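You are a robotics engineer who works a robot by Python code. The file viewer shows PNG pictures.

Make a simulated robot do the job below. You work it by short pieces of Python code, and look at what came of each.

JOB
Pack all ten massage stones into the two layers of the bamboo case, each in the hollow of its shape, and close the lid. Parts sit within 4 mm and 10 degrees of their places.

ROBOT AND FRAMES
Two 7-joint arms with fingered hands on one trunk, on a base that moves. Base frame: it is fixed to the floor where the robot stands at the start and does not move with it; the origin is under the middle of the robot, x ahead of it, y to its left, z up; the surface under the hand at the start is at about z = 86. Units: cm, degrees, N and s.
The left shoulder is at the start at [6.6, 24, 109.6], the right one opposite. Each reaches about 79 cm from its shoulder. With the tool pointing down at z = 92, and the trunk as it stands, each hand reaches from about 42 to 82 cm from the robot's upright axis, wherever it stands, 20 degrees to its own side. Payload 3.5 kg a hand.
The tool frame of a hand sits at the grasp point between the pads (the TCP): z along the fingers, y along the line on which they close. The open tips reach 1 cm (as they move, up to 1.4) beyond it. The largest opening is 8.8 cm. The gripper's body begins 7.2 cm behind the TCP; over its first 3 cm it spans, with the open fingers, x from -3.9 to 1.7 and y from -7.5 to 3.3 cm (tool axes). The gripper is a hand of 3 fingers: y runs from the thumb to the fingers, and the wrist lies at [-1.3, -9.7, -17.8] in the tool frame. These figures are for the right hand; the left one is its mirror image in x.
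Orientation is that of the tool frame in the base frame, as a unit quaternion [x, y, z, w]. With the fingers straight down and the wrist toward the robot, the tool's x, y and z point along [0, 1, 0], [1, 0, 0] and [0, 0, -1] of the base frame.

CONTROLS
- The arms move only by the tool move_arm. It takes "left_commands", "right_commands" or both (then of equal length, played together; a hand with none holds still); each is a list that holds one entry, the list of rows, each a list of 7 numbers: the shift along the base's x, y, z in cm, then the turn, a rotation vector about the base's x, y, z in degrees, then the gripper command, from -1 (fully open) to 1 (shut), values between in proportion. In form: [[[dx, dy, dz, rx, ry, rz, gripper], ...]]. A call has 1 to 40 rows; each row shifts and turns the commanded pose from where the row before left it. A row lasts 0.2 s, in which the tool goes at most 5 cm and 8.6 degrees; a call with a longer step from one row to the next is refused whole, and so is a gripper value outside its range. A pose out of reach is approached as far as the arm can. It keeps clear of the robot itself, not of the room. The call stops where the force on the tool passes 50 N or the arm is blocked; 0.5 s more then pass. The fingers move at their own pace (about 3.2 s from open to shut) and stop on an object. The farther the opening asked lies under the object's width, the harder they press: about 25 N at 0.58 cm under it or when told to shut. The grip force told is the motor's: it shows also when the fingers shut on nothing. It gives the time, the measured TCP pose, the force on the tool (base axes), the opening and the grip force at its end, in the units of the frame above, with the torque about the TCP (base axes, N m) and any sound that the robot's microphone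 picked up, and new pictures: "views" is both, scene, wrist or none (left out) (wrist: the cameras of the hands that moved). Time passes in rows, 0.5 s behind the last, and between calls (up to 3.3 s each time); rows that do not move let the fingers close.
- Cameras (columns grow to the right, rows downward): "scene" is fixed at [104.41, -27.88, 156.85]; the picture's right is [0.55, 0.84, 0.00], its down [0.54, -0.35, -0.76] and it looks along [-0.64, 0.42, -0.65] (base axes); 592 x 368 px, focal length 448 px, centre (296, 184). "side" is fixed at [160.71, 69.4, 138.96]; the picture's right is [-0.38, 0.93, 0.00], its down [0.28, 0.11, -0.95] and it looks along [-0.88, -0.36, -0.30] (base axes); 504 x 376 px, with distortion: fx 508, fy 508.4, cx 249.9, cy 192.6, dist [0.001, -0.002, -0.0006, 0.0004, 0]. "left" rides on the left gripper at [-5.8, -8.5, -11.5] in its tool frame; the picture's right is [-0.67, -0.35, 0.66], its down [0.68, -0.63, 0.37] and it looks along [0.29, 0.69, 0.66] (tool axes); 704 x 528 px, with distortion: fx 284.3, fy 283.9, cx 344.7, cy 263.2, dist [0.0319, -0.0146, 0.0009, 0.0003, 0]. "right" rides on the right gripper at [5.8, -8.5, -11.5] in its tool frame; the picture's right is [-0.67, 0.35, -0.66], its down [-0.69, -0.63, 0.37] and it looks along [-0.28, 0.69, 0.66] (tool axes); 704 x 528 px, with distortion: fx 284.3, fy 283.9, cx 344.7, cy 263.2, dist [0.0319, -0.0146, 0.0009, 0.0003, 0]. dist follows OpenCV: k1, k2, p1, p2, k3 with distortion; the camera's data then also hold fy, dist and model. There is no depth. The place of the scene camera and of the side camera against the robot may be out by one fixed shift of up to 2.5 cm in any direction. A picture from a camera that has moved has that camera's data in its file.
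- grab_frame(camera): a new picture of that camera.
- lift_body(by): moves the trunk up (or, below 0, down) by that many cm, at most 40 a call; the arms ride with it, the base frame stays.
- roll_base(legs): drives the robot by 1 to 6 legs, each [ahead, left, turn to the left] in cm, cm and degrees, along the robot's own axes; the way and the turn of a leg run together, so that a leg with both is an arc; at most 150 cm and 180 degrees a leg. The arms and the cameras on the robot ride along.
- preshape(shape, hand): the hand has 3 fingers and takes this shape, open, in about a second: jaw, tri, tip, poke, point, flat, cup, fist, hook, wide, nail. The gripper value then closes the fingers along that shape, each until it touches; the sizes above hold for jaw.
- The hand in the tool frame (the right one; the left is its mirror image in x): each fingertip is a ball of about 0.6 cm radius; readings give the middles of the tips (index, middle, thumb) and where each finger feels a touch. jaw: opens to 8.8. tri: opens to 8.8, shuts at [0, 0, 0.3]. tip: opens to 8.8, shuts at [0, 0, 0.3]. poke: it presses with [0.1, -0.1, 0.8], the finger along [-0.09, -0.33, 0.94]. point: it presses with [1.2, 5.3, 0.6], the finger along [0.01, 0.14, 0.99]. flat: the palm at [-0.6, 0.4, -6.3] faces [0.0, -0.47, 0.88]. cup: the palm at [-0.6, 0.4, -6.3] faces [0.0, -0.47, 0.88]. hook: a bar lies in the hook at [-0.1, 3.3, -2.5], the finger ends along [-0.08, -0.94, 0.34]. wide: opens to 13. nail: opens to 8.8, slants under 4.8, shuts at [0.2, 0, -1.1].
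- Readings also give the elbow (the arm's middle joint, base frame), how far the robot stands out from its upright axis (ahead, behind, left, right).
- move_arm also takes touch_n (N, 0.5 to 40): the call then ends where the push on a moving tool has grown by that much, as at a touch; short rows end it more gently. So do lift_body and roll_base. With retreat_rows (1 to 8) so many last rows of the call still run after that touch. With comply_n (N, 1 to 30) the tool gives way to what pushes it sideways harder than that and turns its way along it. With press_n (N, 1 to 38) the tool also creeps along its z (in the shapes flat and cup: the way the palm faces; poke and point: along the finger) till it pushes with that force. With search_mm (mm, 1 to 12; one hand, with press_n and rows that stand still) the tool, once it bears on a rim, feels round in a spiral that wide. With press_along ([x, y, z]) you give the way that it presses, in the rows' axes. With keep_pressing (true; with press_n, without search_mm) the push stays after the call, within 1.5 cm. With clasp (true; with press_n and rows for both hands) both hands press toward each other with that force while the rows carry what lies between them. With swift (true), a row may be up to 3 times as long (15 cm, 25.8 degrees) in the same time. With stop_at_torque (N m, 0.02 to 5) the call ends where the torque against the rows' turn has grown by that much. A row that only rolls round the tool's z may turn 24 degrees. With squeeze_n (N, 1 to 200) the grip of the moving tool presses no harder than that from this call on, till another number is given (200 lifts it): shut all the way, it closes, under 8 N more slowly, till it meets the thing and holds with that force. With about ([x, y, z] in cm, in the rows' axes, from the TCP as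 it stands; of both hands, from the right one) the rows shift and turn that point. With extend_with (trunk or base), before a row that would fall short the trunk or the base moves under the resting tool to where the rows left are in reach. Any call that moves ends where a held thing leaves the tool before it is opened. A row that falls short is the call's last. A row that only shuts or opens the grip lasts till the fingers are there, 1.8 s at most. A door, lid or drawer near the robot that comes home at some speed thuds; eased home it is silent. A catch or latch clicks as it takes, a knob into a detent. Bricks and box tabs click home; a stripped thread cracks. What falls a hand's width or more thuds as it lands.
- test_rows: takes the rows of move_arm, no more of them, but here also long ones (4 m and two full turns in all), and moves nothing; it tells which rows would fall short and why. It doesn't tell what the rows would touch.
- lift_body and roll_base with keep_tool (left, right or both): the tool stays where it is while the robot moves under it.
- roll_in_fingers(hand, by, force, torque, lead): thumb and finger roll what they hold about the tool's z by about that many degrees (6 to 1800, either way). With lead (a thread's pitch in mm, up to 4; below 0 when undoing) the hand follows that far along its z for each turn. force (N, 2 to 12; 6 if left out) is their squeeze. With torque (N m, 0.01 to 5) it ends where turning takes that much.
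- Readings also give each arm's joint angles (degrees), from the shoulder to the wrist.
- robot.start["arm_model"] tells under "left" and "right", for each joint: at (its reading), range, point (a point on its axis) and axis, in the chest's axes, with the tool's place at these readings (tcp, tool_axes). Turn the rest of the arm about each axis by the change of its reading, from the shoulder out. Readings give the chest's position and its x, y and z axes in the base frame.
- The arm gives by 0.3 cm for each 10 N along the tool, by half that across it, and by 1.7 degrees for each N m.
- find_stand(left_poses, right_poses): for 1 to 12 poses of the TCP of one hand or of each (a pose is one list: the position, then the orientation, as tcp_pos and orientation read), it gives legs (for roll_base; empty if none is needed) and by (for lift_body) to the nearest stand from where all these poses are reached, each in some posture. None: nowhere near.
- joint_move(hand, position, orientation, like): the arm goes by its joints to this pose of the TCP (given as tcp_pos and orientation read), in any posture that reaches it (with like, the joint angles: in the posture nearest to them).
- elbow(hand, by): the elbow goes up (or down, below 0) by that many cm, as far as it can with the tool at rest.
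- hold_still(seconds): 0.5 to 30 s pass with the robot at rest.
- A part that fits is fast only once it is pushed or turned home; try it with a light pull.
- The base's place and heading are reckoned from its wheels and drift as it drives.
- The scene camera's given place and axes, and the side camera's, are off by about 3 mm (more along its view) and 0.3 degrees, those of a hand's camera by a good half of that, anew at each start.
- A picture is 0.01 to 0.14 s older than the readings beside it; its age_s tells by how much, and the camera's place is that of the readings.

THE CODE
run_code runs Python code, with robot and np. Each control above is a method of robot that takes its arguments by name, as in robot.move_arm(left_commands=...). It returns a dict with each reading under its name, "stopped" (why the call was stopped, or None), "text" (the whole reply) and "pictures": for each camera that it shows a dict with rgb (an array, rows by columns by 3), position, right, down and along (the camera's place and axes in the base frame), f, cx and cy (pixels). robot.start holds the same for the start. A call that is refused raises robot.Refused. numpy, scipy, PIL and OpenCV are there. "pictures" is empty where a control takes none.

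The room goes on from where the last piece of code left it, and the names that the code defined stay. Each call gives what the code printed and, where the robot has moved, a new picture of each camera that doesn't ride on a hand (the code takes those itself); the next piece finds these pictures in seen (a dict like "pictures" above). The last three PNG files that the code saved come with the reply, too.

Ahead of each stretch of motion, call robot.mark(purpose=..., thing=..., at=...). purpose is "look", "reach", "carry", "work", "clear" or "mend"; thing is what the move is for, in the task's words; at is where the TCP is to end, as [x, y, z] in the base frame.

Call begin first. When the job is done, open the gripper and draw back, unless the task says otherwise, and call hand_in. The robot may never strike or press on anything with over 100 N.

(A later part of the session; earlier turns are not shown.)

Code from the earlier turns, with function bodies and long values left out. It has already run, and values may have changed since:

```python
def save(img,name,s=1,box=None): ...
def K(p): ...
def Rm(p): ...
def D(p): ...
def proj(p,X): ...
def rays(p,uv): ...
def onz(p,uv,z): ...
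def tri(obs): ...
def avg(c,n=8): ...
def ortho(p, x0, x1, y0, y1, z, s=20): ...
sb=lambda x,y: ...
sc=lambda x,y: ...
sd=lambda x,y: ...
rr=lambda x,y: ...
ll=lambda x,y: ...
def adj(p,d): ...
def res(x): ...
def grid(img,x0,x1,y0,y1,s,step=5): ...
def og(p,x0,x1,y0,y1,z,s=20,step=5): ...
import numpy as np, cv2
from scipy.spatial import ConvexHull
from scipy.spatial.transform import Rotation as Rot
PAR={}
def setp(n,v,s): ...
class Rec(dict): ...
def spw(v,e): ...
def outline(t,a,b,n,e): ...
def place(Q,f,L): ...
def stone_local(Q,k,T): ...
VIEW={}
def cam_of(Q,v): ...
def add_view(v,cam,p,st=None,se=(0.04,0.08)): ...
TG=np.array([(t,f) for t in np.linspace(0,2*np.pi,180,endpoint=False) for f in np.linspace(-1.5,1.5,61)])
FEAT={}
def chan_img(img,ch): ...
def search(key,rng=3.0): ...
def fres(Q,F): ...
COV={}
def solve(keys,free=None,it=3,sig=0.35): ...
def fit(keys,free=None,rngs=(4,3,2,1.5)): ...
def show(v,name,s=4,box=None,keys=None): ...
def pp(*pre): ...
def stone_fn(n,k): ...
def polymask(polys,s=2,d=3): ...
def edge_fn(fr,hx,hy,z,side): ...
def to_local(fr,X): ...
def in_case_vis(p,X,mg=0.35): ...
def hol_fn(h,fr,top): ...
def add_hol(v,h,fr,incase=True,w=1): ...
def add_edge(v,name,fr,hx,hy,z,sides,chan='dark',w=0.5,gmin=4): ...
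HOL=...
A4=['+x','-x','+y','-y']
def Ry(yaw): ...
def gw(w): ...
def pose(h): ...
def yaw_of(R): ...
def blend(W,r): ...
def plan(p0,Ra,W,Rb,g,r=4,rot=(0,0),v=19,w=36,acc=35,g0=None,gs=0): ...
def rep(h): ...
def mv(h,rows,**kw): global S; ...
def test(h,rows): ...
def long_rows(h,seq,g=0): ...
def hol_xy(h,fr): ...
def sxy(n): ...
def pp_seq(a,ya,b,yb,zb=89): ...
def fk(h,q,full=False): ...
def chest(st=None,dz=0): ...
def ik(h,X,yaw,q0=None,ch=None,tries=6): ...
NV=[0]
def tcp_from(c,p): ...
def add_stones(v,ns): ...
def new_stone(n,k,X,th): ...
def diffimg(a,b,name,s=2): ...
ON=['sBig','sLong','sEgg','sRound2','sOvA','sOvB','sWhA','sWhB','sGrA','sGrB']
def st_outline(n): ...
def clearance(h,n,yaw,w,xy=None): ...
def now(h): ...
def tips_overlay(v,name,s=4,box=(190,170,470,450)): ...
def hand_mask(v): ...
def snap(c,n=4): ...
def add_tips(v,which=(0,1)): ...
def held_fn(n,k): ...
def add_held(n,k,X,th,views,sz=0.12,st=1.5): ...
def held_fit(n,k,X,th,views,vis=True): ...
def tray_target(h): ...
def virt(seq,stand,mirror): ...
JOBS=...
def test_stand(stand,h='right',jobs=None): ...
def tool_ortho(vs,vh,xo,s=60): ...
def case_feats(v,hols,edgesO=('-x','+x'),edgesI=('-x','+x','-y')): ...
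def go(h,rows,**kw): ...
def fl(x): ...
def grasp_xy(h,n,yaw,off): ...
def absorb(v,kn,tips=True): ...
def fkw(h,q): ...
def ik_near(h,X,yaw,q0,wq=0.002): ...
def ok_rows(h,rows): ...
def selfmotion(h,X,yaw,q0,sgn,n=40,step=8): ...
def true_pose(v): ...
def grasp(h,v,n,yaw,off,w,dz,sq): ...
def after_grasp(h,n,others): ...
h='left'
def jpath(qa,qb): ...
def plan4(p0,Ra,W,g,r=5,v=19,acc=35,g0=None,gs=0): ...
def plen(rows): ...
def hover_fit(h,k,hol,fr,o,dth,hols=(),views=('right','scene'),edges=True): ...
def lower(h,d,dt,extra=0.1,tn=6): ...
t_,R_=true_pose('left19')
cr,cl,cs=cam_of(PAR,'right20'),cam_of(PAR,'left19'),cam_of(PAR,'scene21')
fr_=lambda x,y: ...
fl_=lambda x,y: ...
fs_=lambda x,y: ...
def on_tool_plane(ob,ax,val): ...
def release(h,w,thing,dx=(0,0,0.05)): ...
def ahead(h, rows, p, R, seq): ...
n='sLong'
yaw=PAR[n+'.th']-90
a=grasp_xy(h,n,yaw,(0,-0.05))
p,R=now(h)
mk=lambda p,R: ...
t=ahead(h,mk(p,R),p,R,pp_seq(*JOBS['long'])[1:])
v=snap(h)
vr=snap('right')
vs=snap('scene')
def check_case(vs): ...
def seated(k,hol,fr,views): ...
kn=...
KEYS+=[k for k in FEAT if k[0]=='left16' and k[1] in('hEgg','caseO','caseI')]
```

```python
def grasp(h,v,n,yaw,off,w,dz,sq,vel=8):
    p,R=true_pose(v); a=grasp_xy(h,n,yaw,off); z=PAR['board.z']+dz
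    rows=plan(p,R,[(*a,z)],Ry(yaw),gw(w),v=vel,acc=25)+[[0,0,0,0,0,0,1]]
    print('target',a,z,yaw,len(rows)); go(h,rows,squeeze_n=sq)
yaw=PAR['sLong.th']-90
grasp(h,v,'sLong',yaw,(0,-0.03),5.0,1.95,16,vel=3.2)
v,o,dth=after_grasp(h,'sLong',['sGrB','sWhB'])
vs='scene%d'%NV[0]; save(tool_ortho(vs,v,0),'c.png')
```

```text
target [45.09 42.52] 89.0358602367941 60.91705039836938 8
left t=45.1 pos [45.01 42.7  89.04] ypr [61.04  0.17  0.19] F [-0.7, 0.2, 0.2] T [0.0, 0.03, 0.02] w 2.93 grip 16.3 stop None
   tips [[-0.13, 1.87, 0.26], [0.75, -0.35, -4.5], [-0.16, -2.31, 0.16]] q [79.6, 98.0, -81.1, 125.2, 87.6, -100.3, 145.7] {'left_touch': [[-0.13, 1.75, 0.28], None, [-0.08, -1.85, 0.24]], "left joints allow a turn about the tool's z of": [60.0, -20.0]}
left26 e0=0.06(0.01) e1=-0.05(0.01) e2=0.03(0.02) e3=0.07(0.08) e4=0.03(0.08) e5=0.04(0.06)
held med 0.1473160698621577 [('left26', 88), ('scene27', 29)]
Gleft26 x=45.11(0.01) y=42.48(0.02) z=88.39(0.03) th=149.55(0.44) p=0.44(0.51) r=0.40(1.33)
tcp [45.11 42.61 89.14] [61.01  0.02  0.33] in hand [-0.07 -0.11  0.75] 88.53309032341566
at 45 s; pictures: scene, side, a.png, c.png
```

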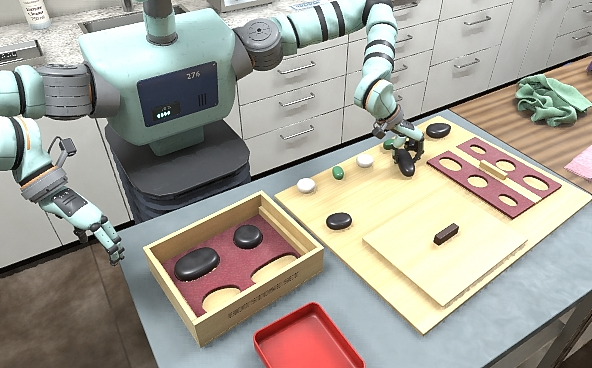

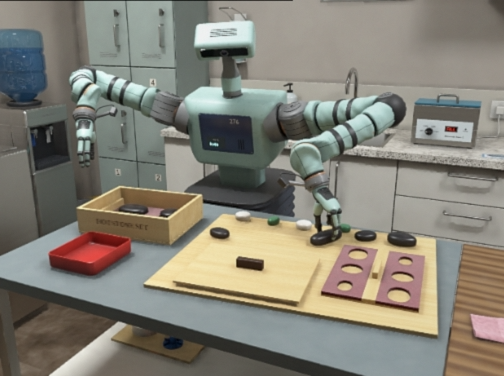

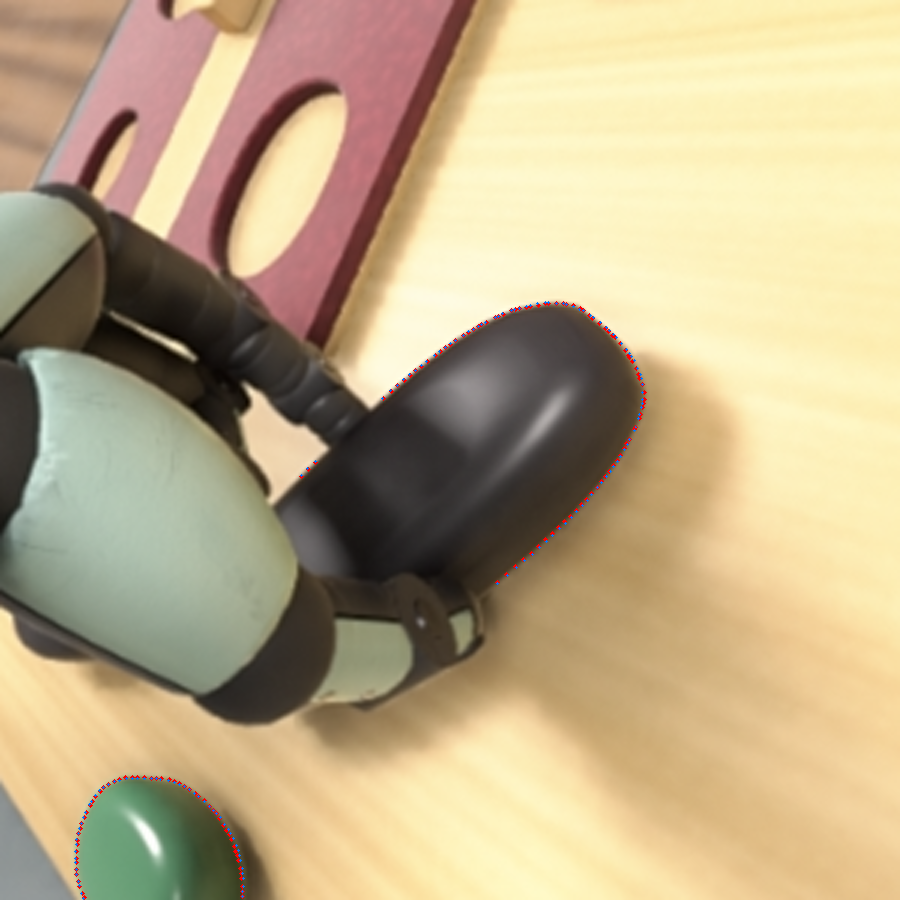

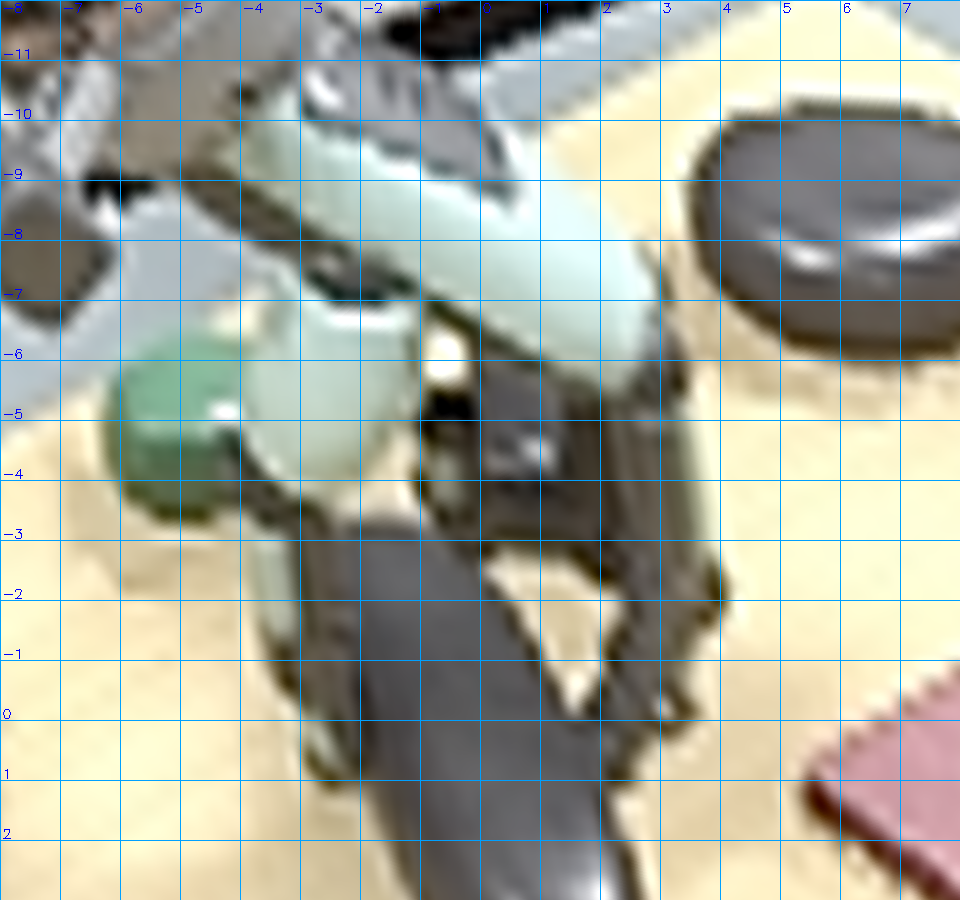

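```python
def carry(h,v,k,hol,fr,o,dth,thing,gap=0.8,dxy=(0,0),via=(),yb=None,vel=17,zc=97.5):
    b=hol_xy(hol,fr)
    if yb is None: yb=PAR[fr+'.th']+90-dth
    tb=b-Ry(yb).apply(o)[:2]; zf=PAR[fr+'.foam']-PAR[HOL[hol][1]+'.dep']+PAR[k+'.h']+o[2]; zh=PAR[fr+'.foam']+gap+PAR[k+'.h']+o[2]
    p,R=true_pose(v); y0=yaw_of(R)[0]; t2=tb+dxy
    W=[(*p[:2],zc-1,y0)]+list(via)+[(*t2,zc,yb),(*t2,zh,yb)]
    rows=plan4(p,R,W,1,r=[(4.5,6)]+[10]*len(via)+[(4.5,min(2.5,zc-zh-1))],v=vel)
    t=ahead(h,rows,p,R,[((*tb,zf),yb)]); assert t.startswith('every'),t
    robot.mark(purpose='carry',thing=thing,at=fl([*tb,zf])); go(h,rows)
carry(h,v,'long','hLong','case',o,dth,'long massage stone',gap=1.0,dxy=(-0.1,0))
v,d,dt=hover_fit(h,'long','hLong','case',o,dth,['hEgg'])
```

```text
left t=49.5 pos [55.15 -1.25 90.8 ] ypr [ 6.    0.09 -0.08] F [-0.5, 0.2, -2.7] T [0.01, -0.02, -0.04] w 2.84 grip 16.0 stop None
   tips [[0.07, 1.9, 0.29], [0.64, -0.18, -4.89], [-0.09, -2.29, 0.32]] q [94.1, 31.8, -73.1, 96.8, 84.4, -108.3, 125.6] {'left_touch': [[0.1, 1.66, 0.2], None, [-0.03, -1.92, 0.28]], "left joints allow a turn about the tool's z of": [160.0, -60.0]}
med 0.14 left28 e0=-0.02(0.01) e1=-0.04(0.01) e2=-0.09(0.01) e3=0.03(0.05) e4=0.07(0.07) e5=-0.00(0.06)
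med 0.13 right29 e0=0.02(0.01) e1=0.01(0.01) e2=0.07(0.03) e3=0.00(0.05) e4=-0.09(0.05) e5=-0.07(0.03)
held med 0.24679746384777781 [('left28', 87), ('right29', 90), ('scene30', 37)]
Hleft28 x=55.00(0.01) y=-1.40(0.01) z=90.12(0.01) th=97.72(0.20) p=0.09(0.26) r=3.99(0.86)
tcp [55.14 -1.4  90.81] [5.88 0.08 0.04] pred [55.03 -1.48 90.06] seen [55.   -1.4  90.12] target [55.13 -1.32 88.23] delta [ 0.13  0.08 -1.89] dth -3.62 (pred -0.31)
at 50 s; pictures: scene, side, a.png, b.png, c.png
```

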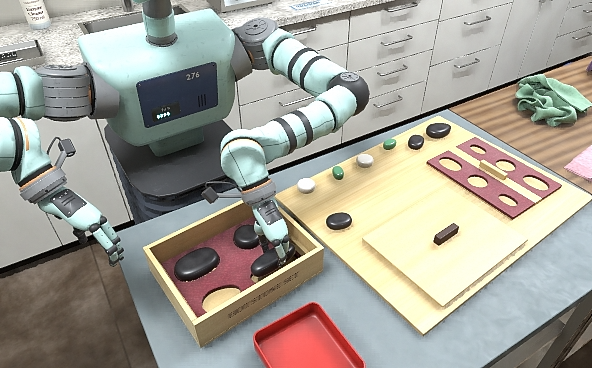

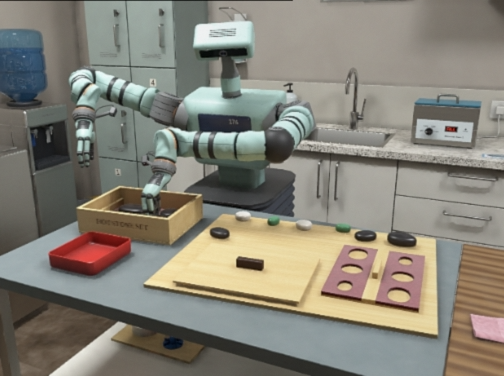

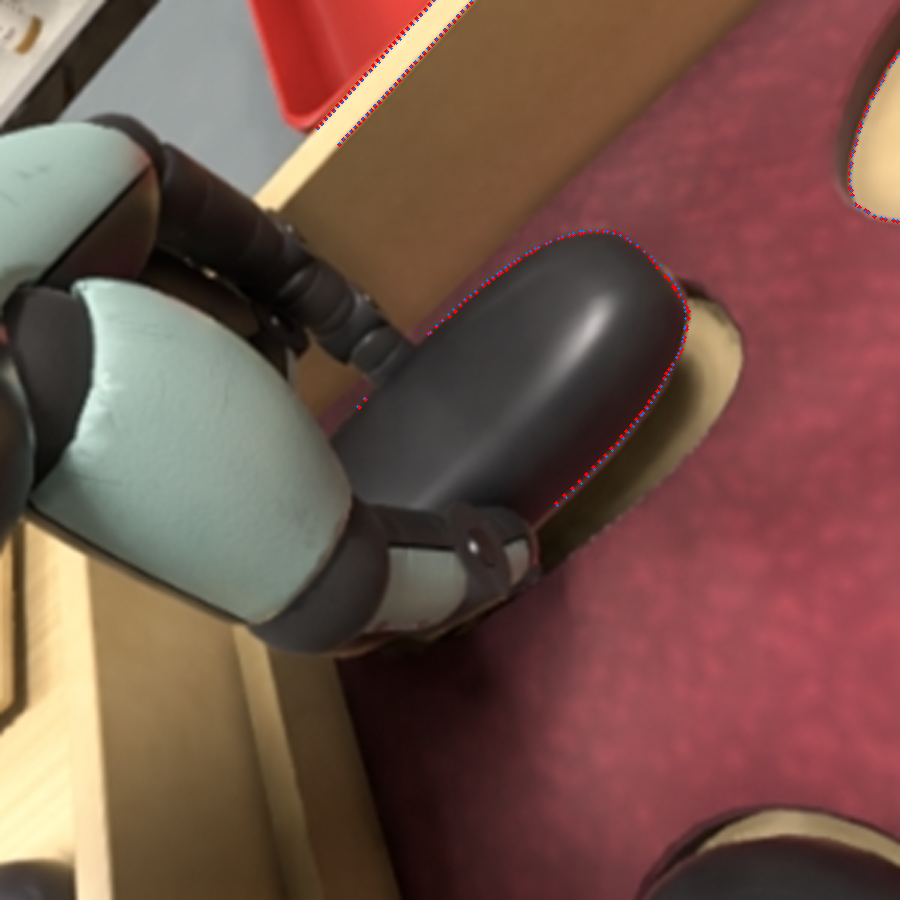

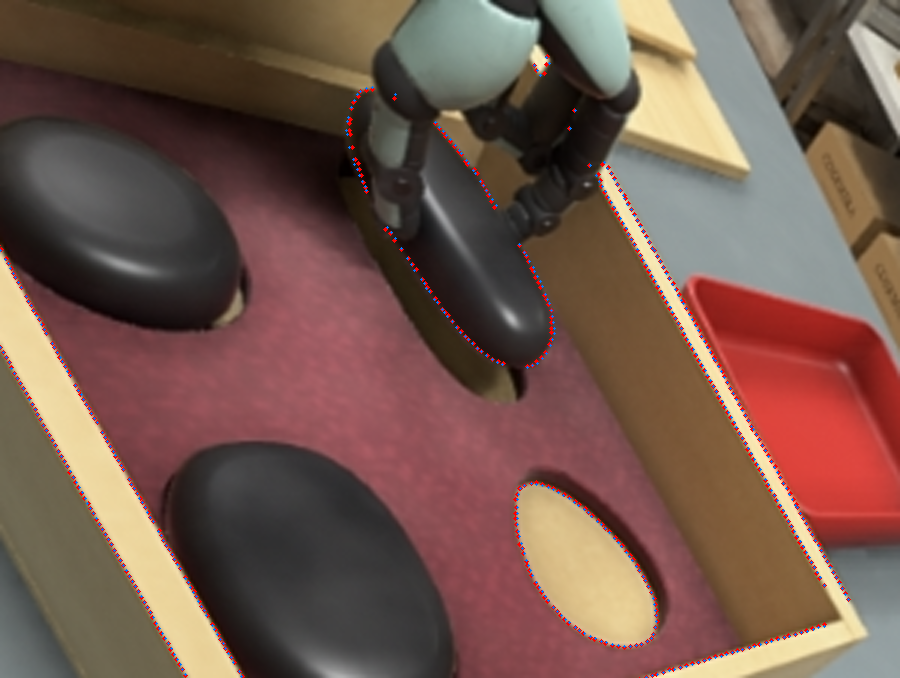

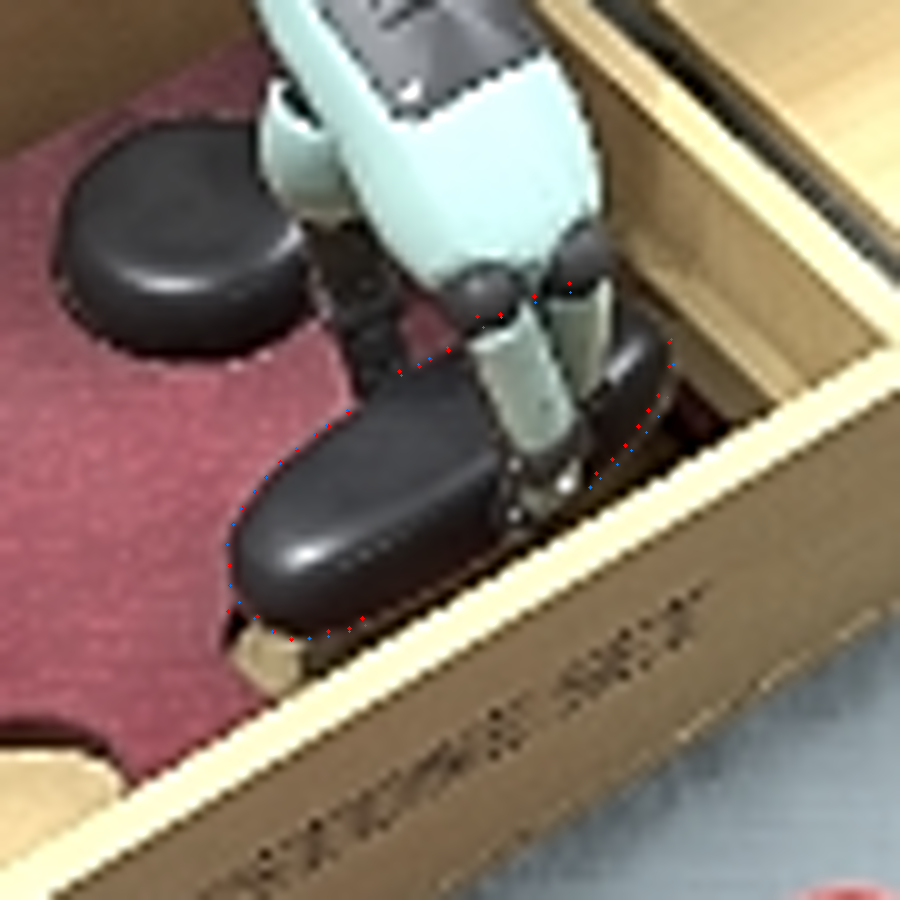

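```python
dth=PAR['H'+v+'.th']-yaw_of(true_pose(v)[1])[0]
lower(h,d,dt)
v,d,dt=hover_fit(h,'long','hLong','case',o,dth,['hEgg'])
```

```text
left t=50.8 pos [55.15 -1.22 88.95] ypr [ 2.11 -0.08 -0.08] F [0.7, -0.9, 2.2] T [0.03, 0.01, -0.04] w 2.84 grip 16.4 stop None
   tips [[0.09, 2.01, 0.26], [0.64, -0.18, -4.89], [-0.01, -2.37, 0.23]] q [91.1, 32.3, -73.1, 97.5, 79.6, -104.0, 120.2] {'left_touch': [[0.02, 1.66, 0.24], None, [0.19, -1.91, 0.2]], "left joints allow a turn about the tool's z of": [150.0, -70.0]}
med 0.23 left31 e0=-0.02(0.02) e1=-0.07(0.01) e2=-0.06(0.01) e3=0.05(0.05) e4=0.10(0.07) e5=-0.04(0.07)
med 0.13 right32 e0=0.03(0.01) e1=0.01(0.01) e2=0.08(0.03) e3=0.01(0.05) e4=-0.10(0.05) e5=-0.07(0.03)
held med 0.2918791044603915 [('left31', 76), ('right32', 72), ('scene33', 28)]
Hleft31 x=55.12(0.02) y=-1.19(0.01) z=88.36(0.02) th=91.57(0.34) p=-1.69(0.34) r=4.48(1.04)
tcp [55.2  -1.25 89.02] [ 1.95 -0.14  0.03] pred [55.1  -1.32 88.27] seen [55.12 -1.19 88.36] target [55.13 -1.32 88.23] delta [ 0.02 -0.13 -0.13] dth 2.53 (pred 0.31)
at 51 s; pictures: scene, side, a.png, b.png, c.png
```

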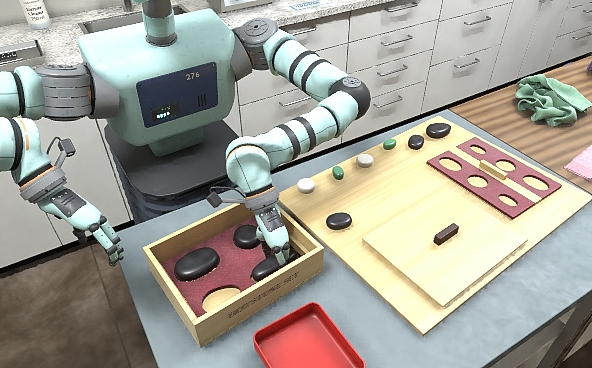

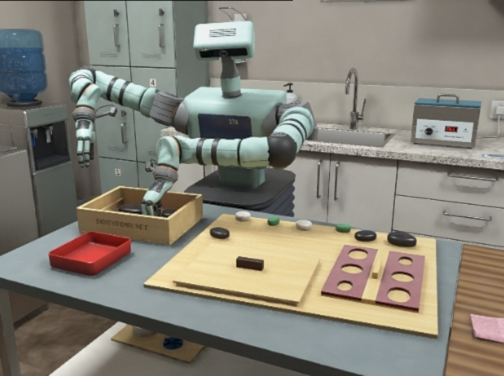

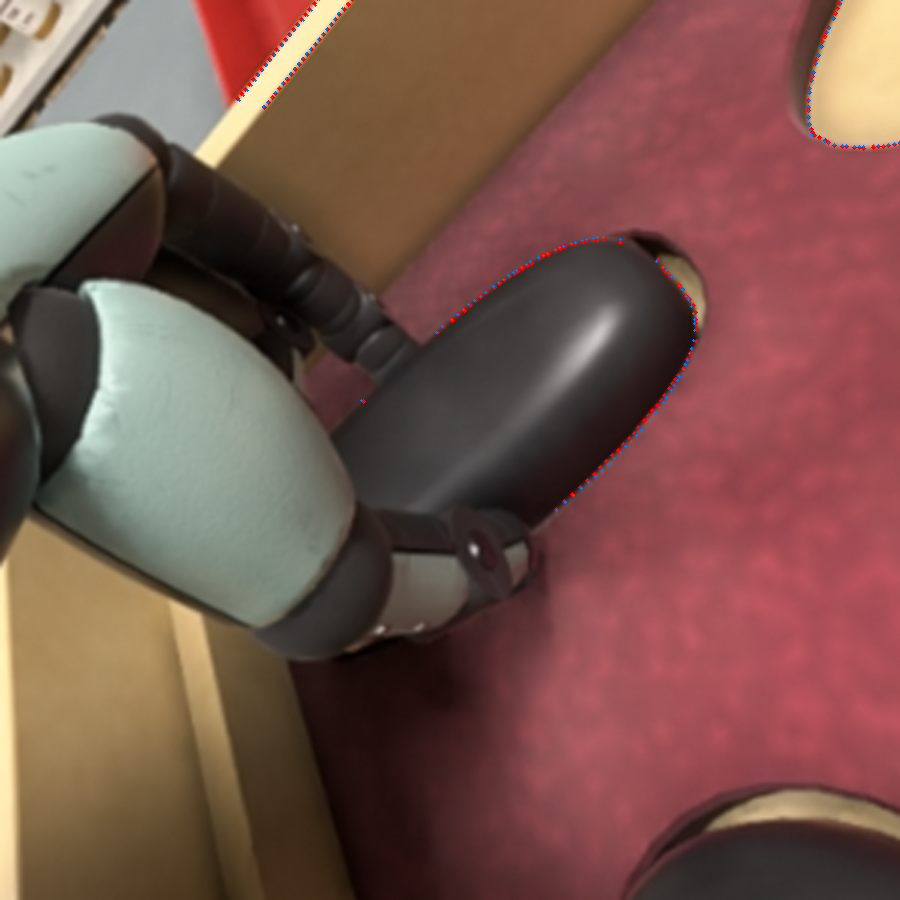

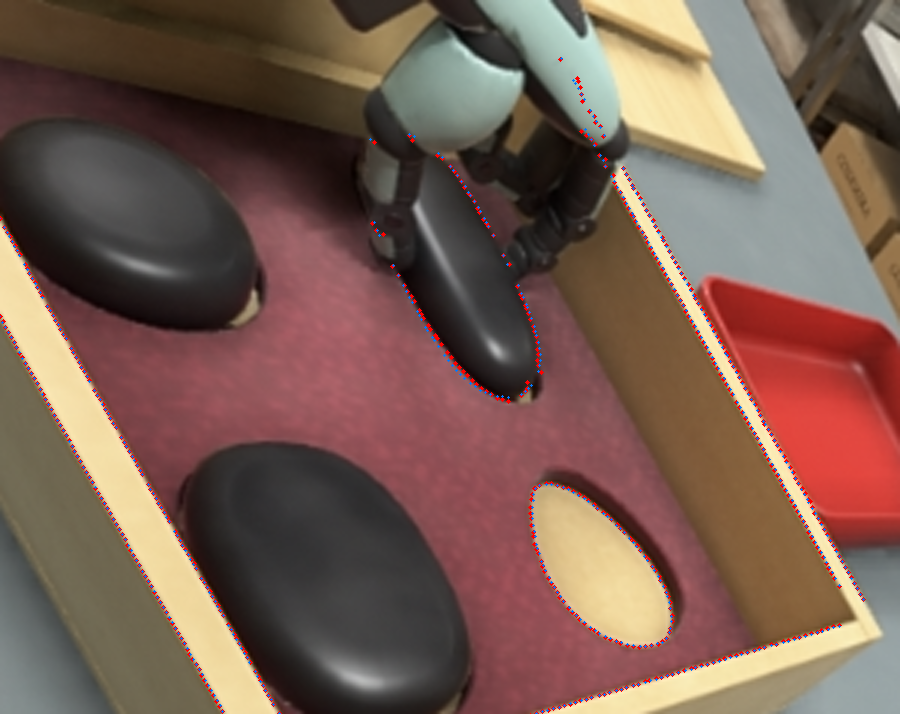

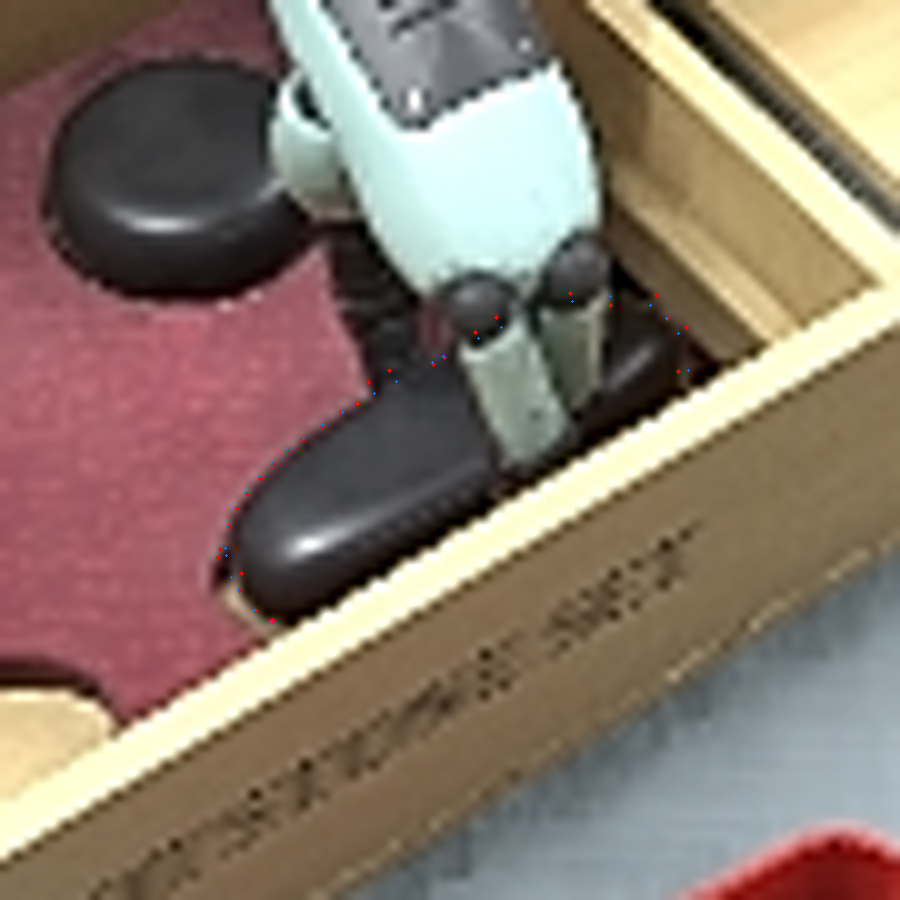

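```python
def next_stone(h,wrel,done_thing,n,yaw,off,w,thing,job,dx=(0,0,0.05),zh=91.6,via=(),zc=97,back=()):
    a=grasp_xy(h,n,yaw,off)
    mk=lambda p,R:plan4(p,R,[(p[0],p[1],zc,yaw_of(R)[0])]+list(via)+[(*a,zc-1,yaw),(*a,zh,yaw)],gw(w),r=[(min(3,zc-p[2]-2),6)]+[10]*len(via)+[(7,3.5)],g0=gw(wrel),gs=zc-p[2]+1)
    p,R=now(h); sq=pp_seq(*job); t=ahead(h,mk(p,R),p,R,sq[1:3]+list(back)+sq[3:5]); assert t.startswith('every'),t
    release(h,wrel,done_thing,dx)
    robot.mark(purpose='reach',thing=thing,at=fl([*a,89]))
    go(h,mk(*now(h)))
    v=snap(h); vr=snap('right'); vs=snap('scene')
    save(VIEW[v]['p']['rgb'],'a.png',1.5); save(VIEW[vr]['p']['rgb'],'b.png',2.5,(0,0,360,320))
    check_case(vs); fit(case_feats(vr,[]),lambda q:q.startswith(vr+'.'),(3,1.5))
    return v,vr,vs
yaw=PAR['sEgg.th']-90
v,vr,vs=next_stone(h,4.4,'long massage stone','sEgg',yaw,(0.35,-0.1),6.6,'egg-shaped massage stone',JOBS['egg'],dx=(-0.1,0,0.05)); ON.remove('sLong')
seated('long','hLong','case',[vr,vs])
```

```text
left t=51.4 pos [55.12 -1.23 88.75] ypr [ 2.11 -0.08 -0.08] F [-1.0, 1.4, 2.6] T [0.0, -0.01, 0.01] w 3.26 grip 0.1 stop None
   tips [[0.14, 2.21, 0.32], [0.64, -0.18, -4.89], [-0.01, -2.47, 0.18]] q [91.1, 32.2, -73.2, 97.5, 79.6, -104.0, 120.3] {'left_touch': [[-0.07, 2.17, 0.73], None, [-0.04, -1.86, 0.18]], "left joints allow a turn about the tool's z of": [150.0, -70.0]}
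left t=57.2 pos [39.57 59.76 91.32] ypr [-12.09   0.39  -0.12] F [-0.4, 0.4, -0.5] T [0.01, 0.0, 0.01] w 6.49 grip 0.1 stop None
   tips [[-0.02, 3.81, 0.35], [0.66, -0.28, -4.02], [-0.03, -4.07, 0.17]] q [70.9, 121.6, -92.1, 92.8, 158.9, -40.9, -43.6] {"left joints allow a turn about the tool's z of": [10.0, -20.0]}
case shift {'case.x': np.float64(0.0), 'case.y': np.float64(0.01), 'case.th': np.float64(-0.0)}
hLong off [-0.09  0.08  0.14] yaw -1.8 p -2.2 r 0.0 sd [0.01 0.03 0.01 0.44 2.4 ]
at 57 s; pictures: scene, side, a.png, b.png
```

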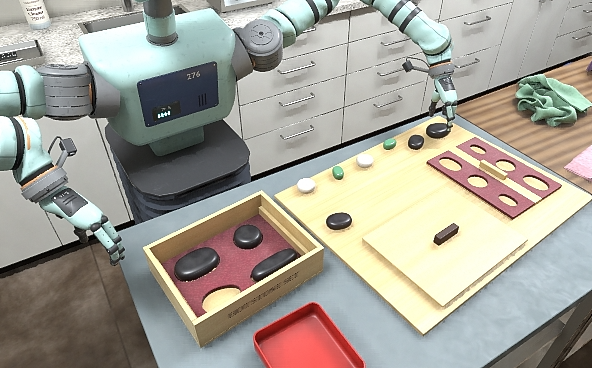

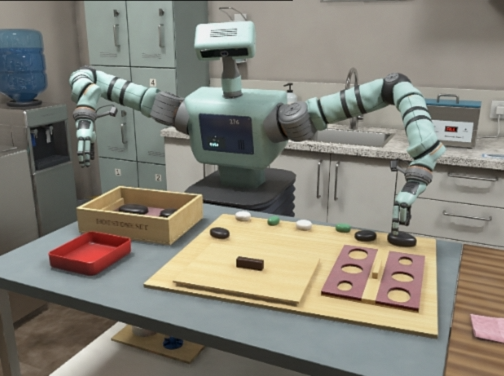

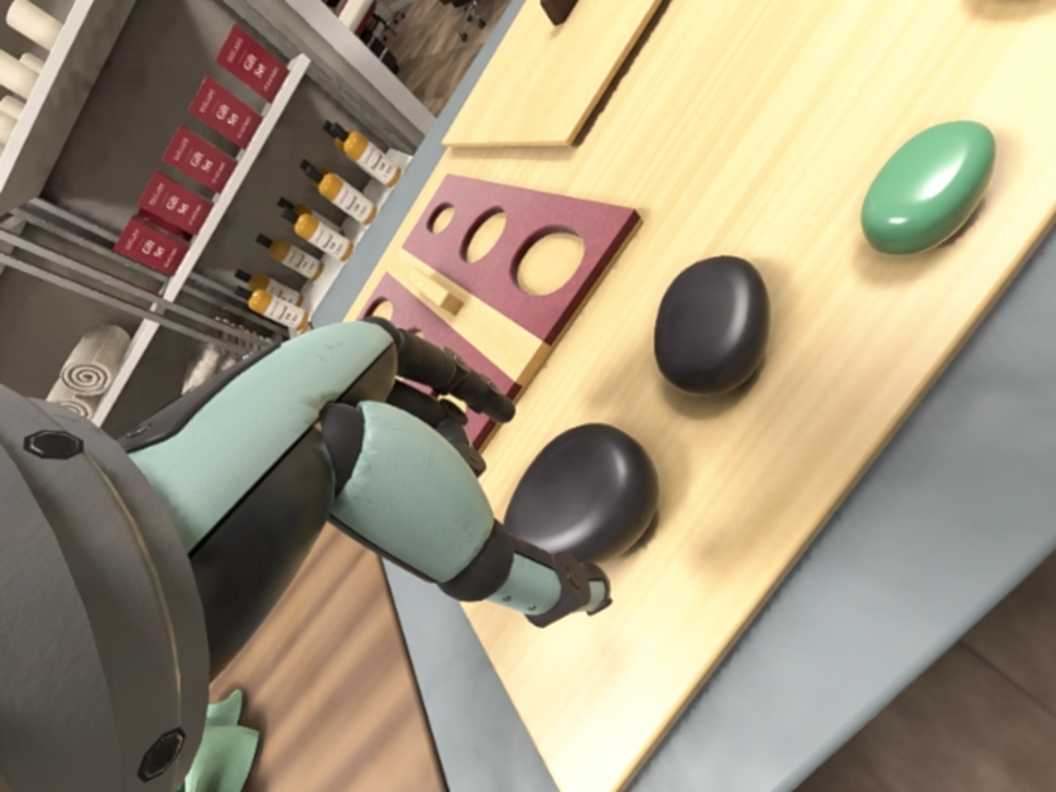

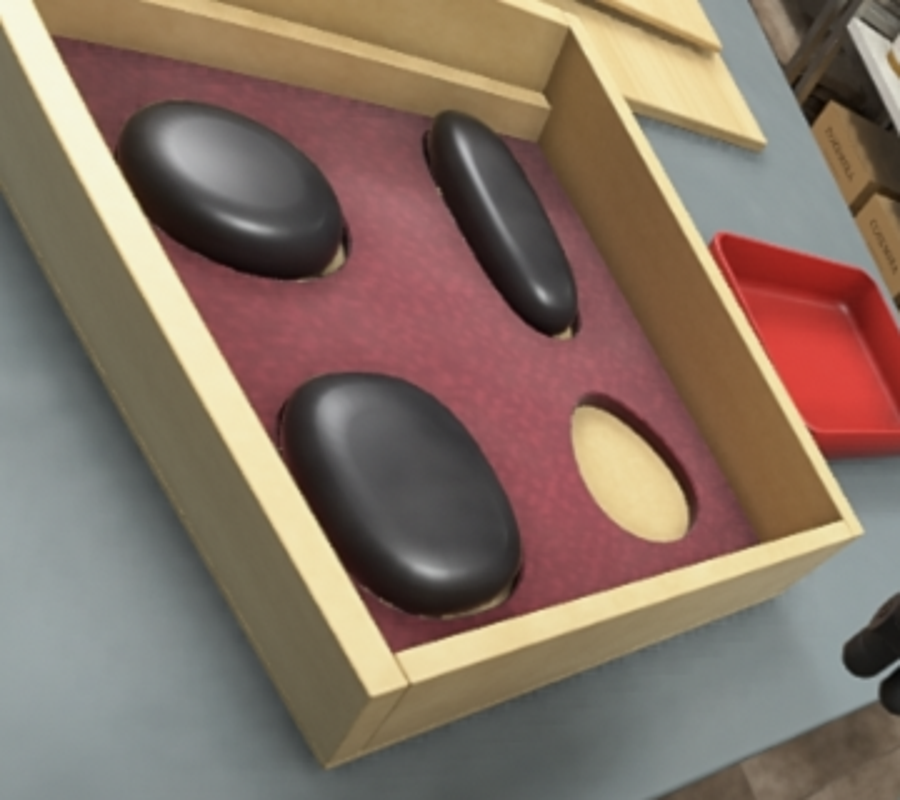

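```python
def ideal_overlay(v,items,name,s,box,gam=0.7):
    p=cam_of(PAR,v); img=np.clip(255*(p['rgb']/255)**gam,0,255).astype(np.uint8)
    im=cv2.resize(img[box[1]:box[3],box[0]:box[2]],None,fx=s,fy=s,interpolation=cv2.INTER_CUBIC)
    f=lambda q:tuple(int(round(z)) for z in (q-np.array(box[:2])+.5)*s-.5)
    for hol,fr in items:
        k=HOL[hol][0]; tgt=np.r_[hol_xy(hol,fr),PAR[fr+'.foam']-PAR[HOL[hol][1]+'.dep']+PAR[k+'.h']]
        uv=proj(p,Rot.from_euler('z',PAR[fr+'.th']+90,degrees=True).apply(stone_local(PAR,k,TG))+tgt); H=uv[ConvexHull(uv).vertices]
        cv2.polylines(im,[np.array([f(q) for q in H])],True,(0,255,255),1)
    save(im,name)
ideal_overlay(vr,[('hLong','case'),('hRound','case'),('hBig','case')],'a.png',6,(30,20,250,260))
ideal_overlay(vs,[('hLong','case'),('hRound','case'),('hBig','case')],'b.png',10,(165,200,315,300))
setp('case.ledge',89.9,1); setp('case.ly',11.7,.5)
kl=[]
for q in ('right11','scene0','right6'):
    kl+=add_edge(q,'ledge','case','case.ix','case.ly','case.ledge',['+y'],gmin=2)+add_edge(q,'ledgeW','case','case.ix','case.iy','case.ledge',['+y'],gmin=2)+add_edge(q,'ledgeB','case','case.ix','case.ly','case.foam',['+y'])
X,e=tri([(cam_of(PAR,vr),(551/2.5-.5,106/2.5-.5)),(cam_of(PAR,'right0'),(140+731/6-.5,220+190/6-.5))]); print(X,e,to_local('case',X))
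PAR['case.ledge']=X[2]; PAR['case.ly']=to_local('case',X)[0,1]
fit(kl,lambda q:q in('case.ledge','case.ly'),(2,1.5,1.5)); pp('case')
```

```text
[59.45  4.98 89.85] [0.02, 0.02] [[ 9.51 11.83]]
case x=50.81(0.01) y=-7.50(0.01) th=4.10(0.08) top=93.16(0.04) ox=10.39(0.01) oy=13.37(0.02) ix=9.52(0.01) iy=12.52(0.01) foam=87.81(0.05) dep=0.91(0.02) clr=0.16(0.01) ledge=89.73(0.01) ly=11.72(0.01)
at 57 s; pictures: a.png, b.png
```

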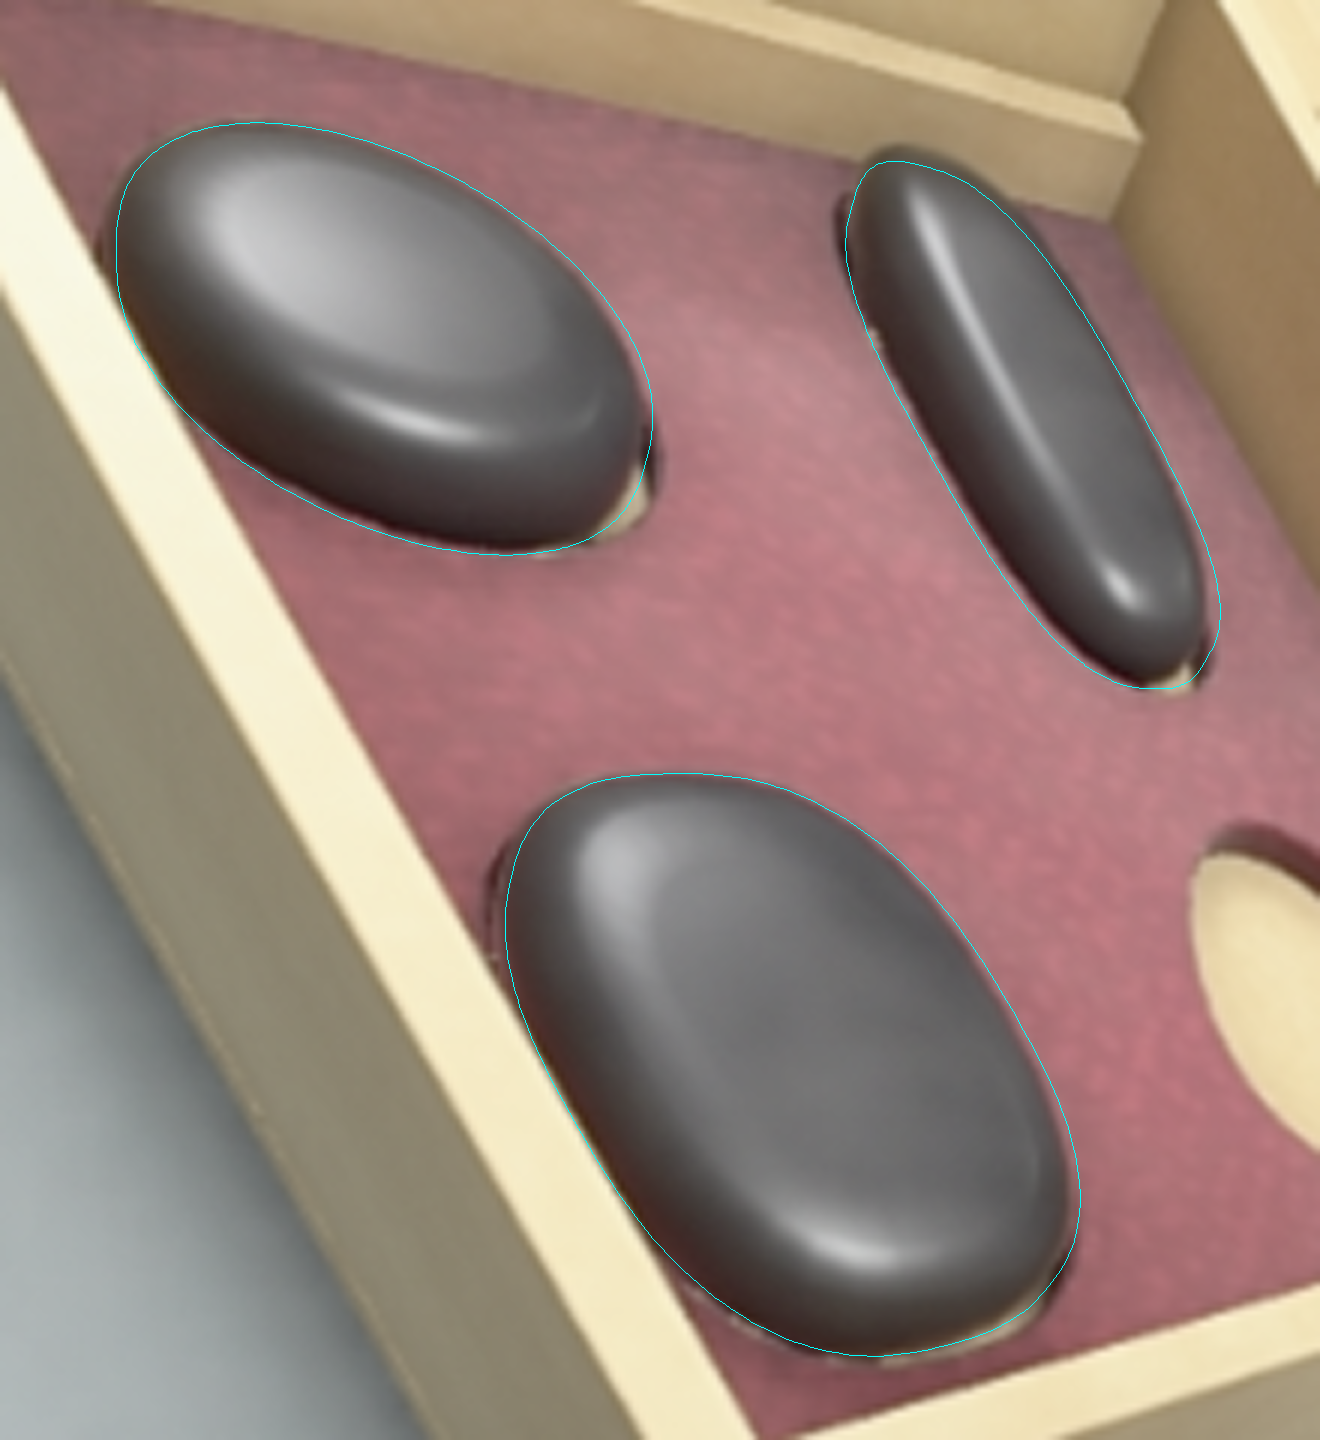

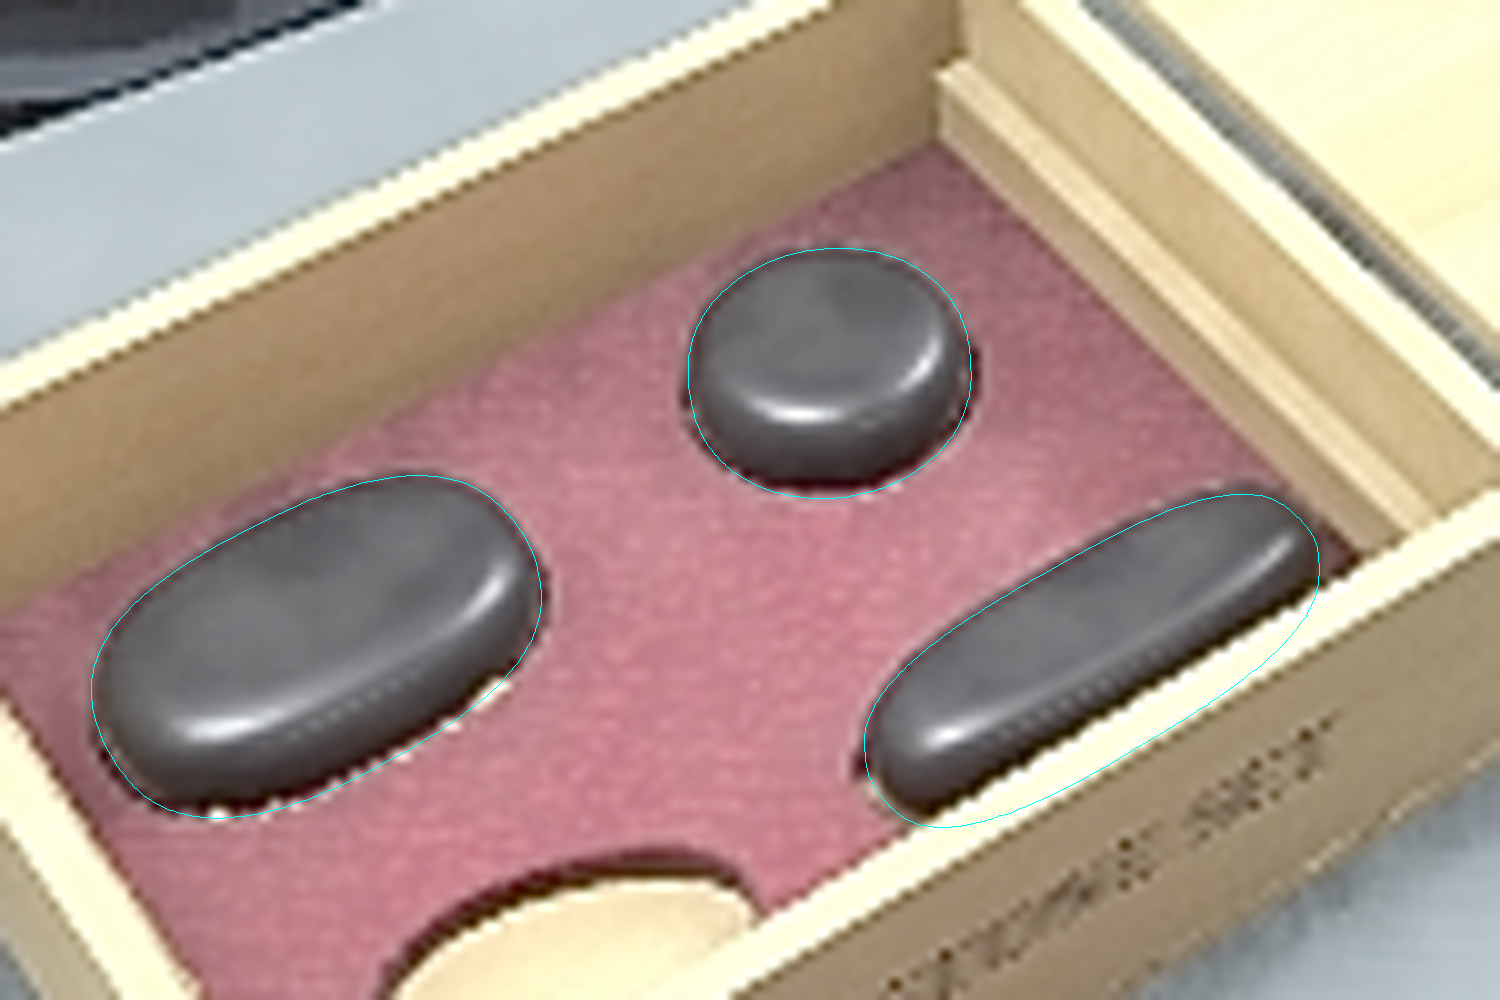

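```python
kn=add_stones(v,['sEgg','sOvB','sGrB'])
for hh in ['hOv1','hWh1','hGr1']: kn+=add_hol(v,hh,'tray0',False)
absorb(v,kn,False); pp('sEgg','sOvB','sGrB','tray0'); p,R=true_pose(v); print(p,yaw_of(R))
j=JOBS['egg']
for via in ([],[((50,40,97),-5)],[((52,35,97),-5)]):
    sq=pp_seq(*j); print(via,ok_rows(h,long_rows(h,sq[1:3]+via+sq[3:5]))[:160])
```

```text
view fit 0.20780315323213436
left34 e0=0.09(0.01) e1=0.04(0.01) e2=-0.02(0.01) e3=-0.01(0.05) e4=0.00(0.02) e5=-0.09(0.02)
[('sEgg', 0.18, 89), ('sOvB', 0.36, 133), ('sGrB', 0.21, 137), ('hOv1', 0.22, 34), ('hOv1', 0.13, 29), ('hWh1', 0.06, 23), ('hWh1', 0.06, 23), ('hGr1', 0.2, 14), ('hGr1', 0.25, 13)]
left34 e0=0.04(0.03) e1=0.02(0.03) e2=-0.02(0.02) e3=0.01(0.07) e4=0.02(0.05) e5=-0.03(0.05)
left d0=0.17(0.02) d1=-0.17(0.02) d2=-0.06(0.05) d3=-0.11(0.05) d4=0.09(0.05) d5=0.06(0.05) bias=-0.26(0.03)
board z=87.09(0.05)
case x=50.82(0.04) y=-7.50(0.03) th=4.12(0.04) top=93.15(0.04) ox=10.39(0.01) oy=13.37(0.01) ix=9.52(0.01) iy=12.52(0.01) foam=87.80(0.04) dep=0.91(0.02) clr=0.16(0.01) ledge=89.73(0.01) ly=11.72(0.01)
sEgg x=39.63(0.04) y=60.04(0.04) th=77.30(0.47)
sOvB x=39.96(0.03) y=51.26(0.03) th=122.17(0.38)
sGrB x=36.84(0.03) y=44.89(0.03) th=94.93(0.31)
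tray0 x=59.47(0.31) y=57.12(0.04) th=91.53(0.15) foam=88.14(0.04)
[39.63 59.67 91.44] [-12.25   0.37  -0.  ]
[] every row is in reach
[((50, 40, 97), -5)] every row is in reach
[((52, 35, 97), -5)] every row is in reach
at 57 s; pictures: scene, side
```

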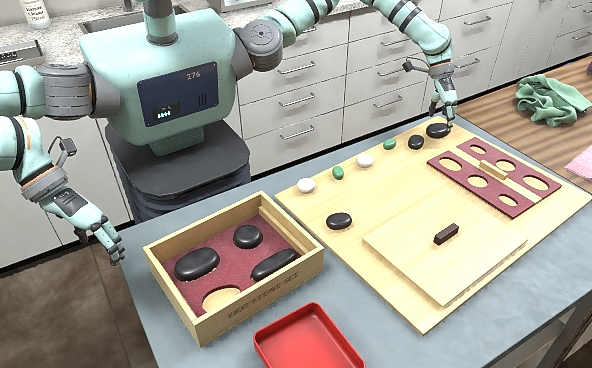

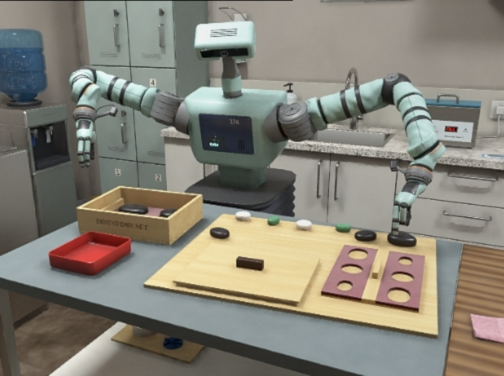

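```python
yaw=PAR['sEgg.th']-90
grasp(h,v,'sEgg',yaw,(0.38,-0.12),6.2,1.9,14)
v,o,dth=after_grasp(h,'sEgg',['sGrB','sOvB'])
```

```text
target [39.66 59.64] 88.98672071355523 -12.703369830322771 5
left t=59.8 pos [39.69 59.82 88.98] ypr [-12.5   -0.04  -0.32] F [0.2, 0.7, 0.7] T [-0.01, 0.02, 0.01] w 4.36 grip 14.2 stop None
   tips [[0.05, 2.7, 0.32], [0.74, -0.36, -4.47], [0.04, -2.93, 0.34]] q [71.4, 119.4, -96.2, 91.8, 162.8, -37.7, -50.1] {'left_touch': [[-0.01, 2.35, 0.24], None, [-0.02, -2.64, 0.32]], "left joints allow a turn about the tool's z of": [0.0, -20.0]}
left37 e0=0.02(0.02) e1=-0.01(0.01) e2=-0.00(0.02) e3=-0.03(0.06) e4=0.01(0.07) e5=0.07(0.06)
held med 0.1631354853469191 [('left37', 74), ('scene38', 29)]
Gleft37 x=39.64(0.02) y=60.05(0.01) z=88.38(0.02) th=76.97(1.23) p=-0.64(0.69) r=0.96(0.67)
tcp [39.64 59.74 89.1 ] [-12.51  -0.14  -0.27] in hand [ 0.31 -0.07  0.72] 89.47887688854685
at 60 s; pictures: scene, side, a.png
```

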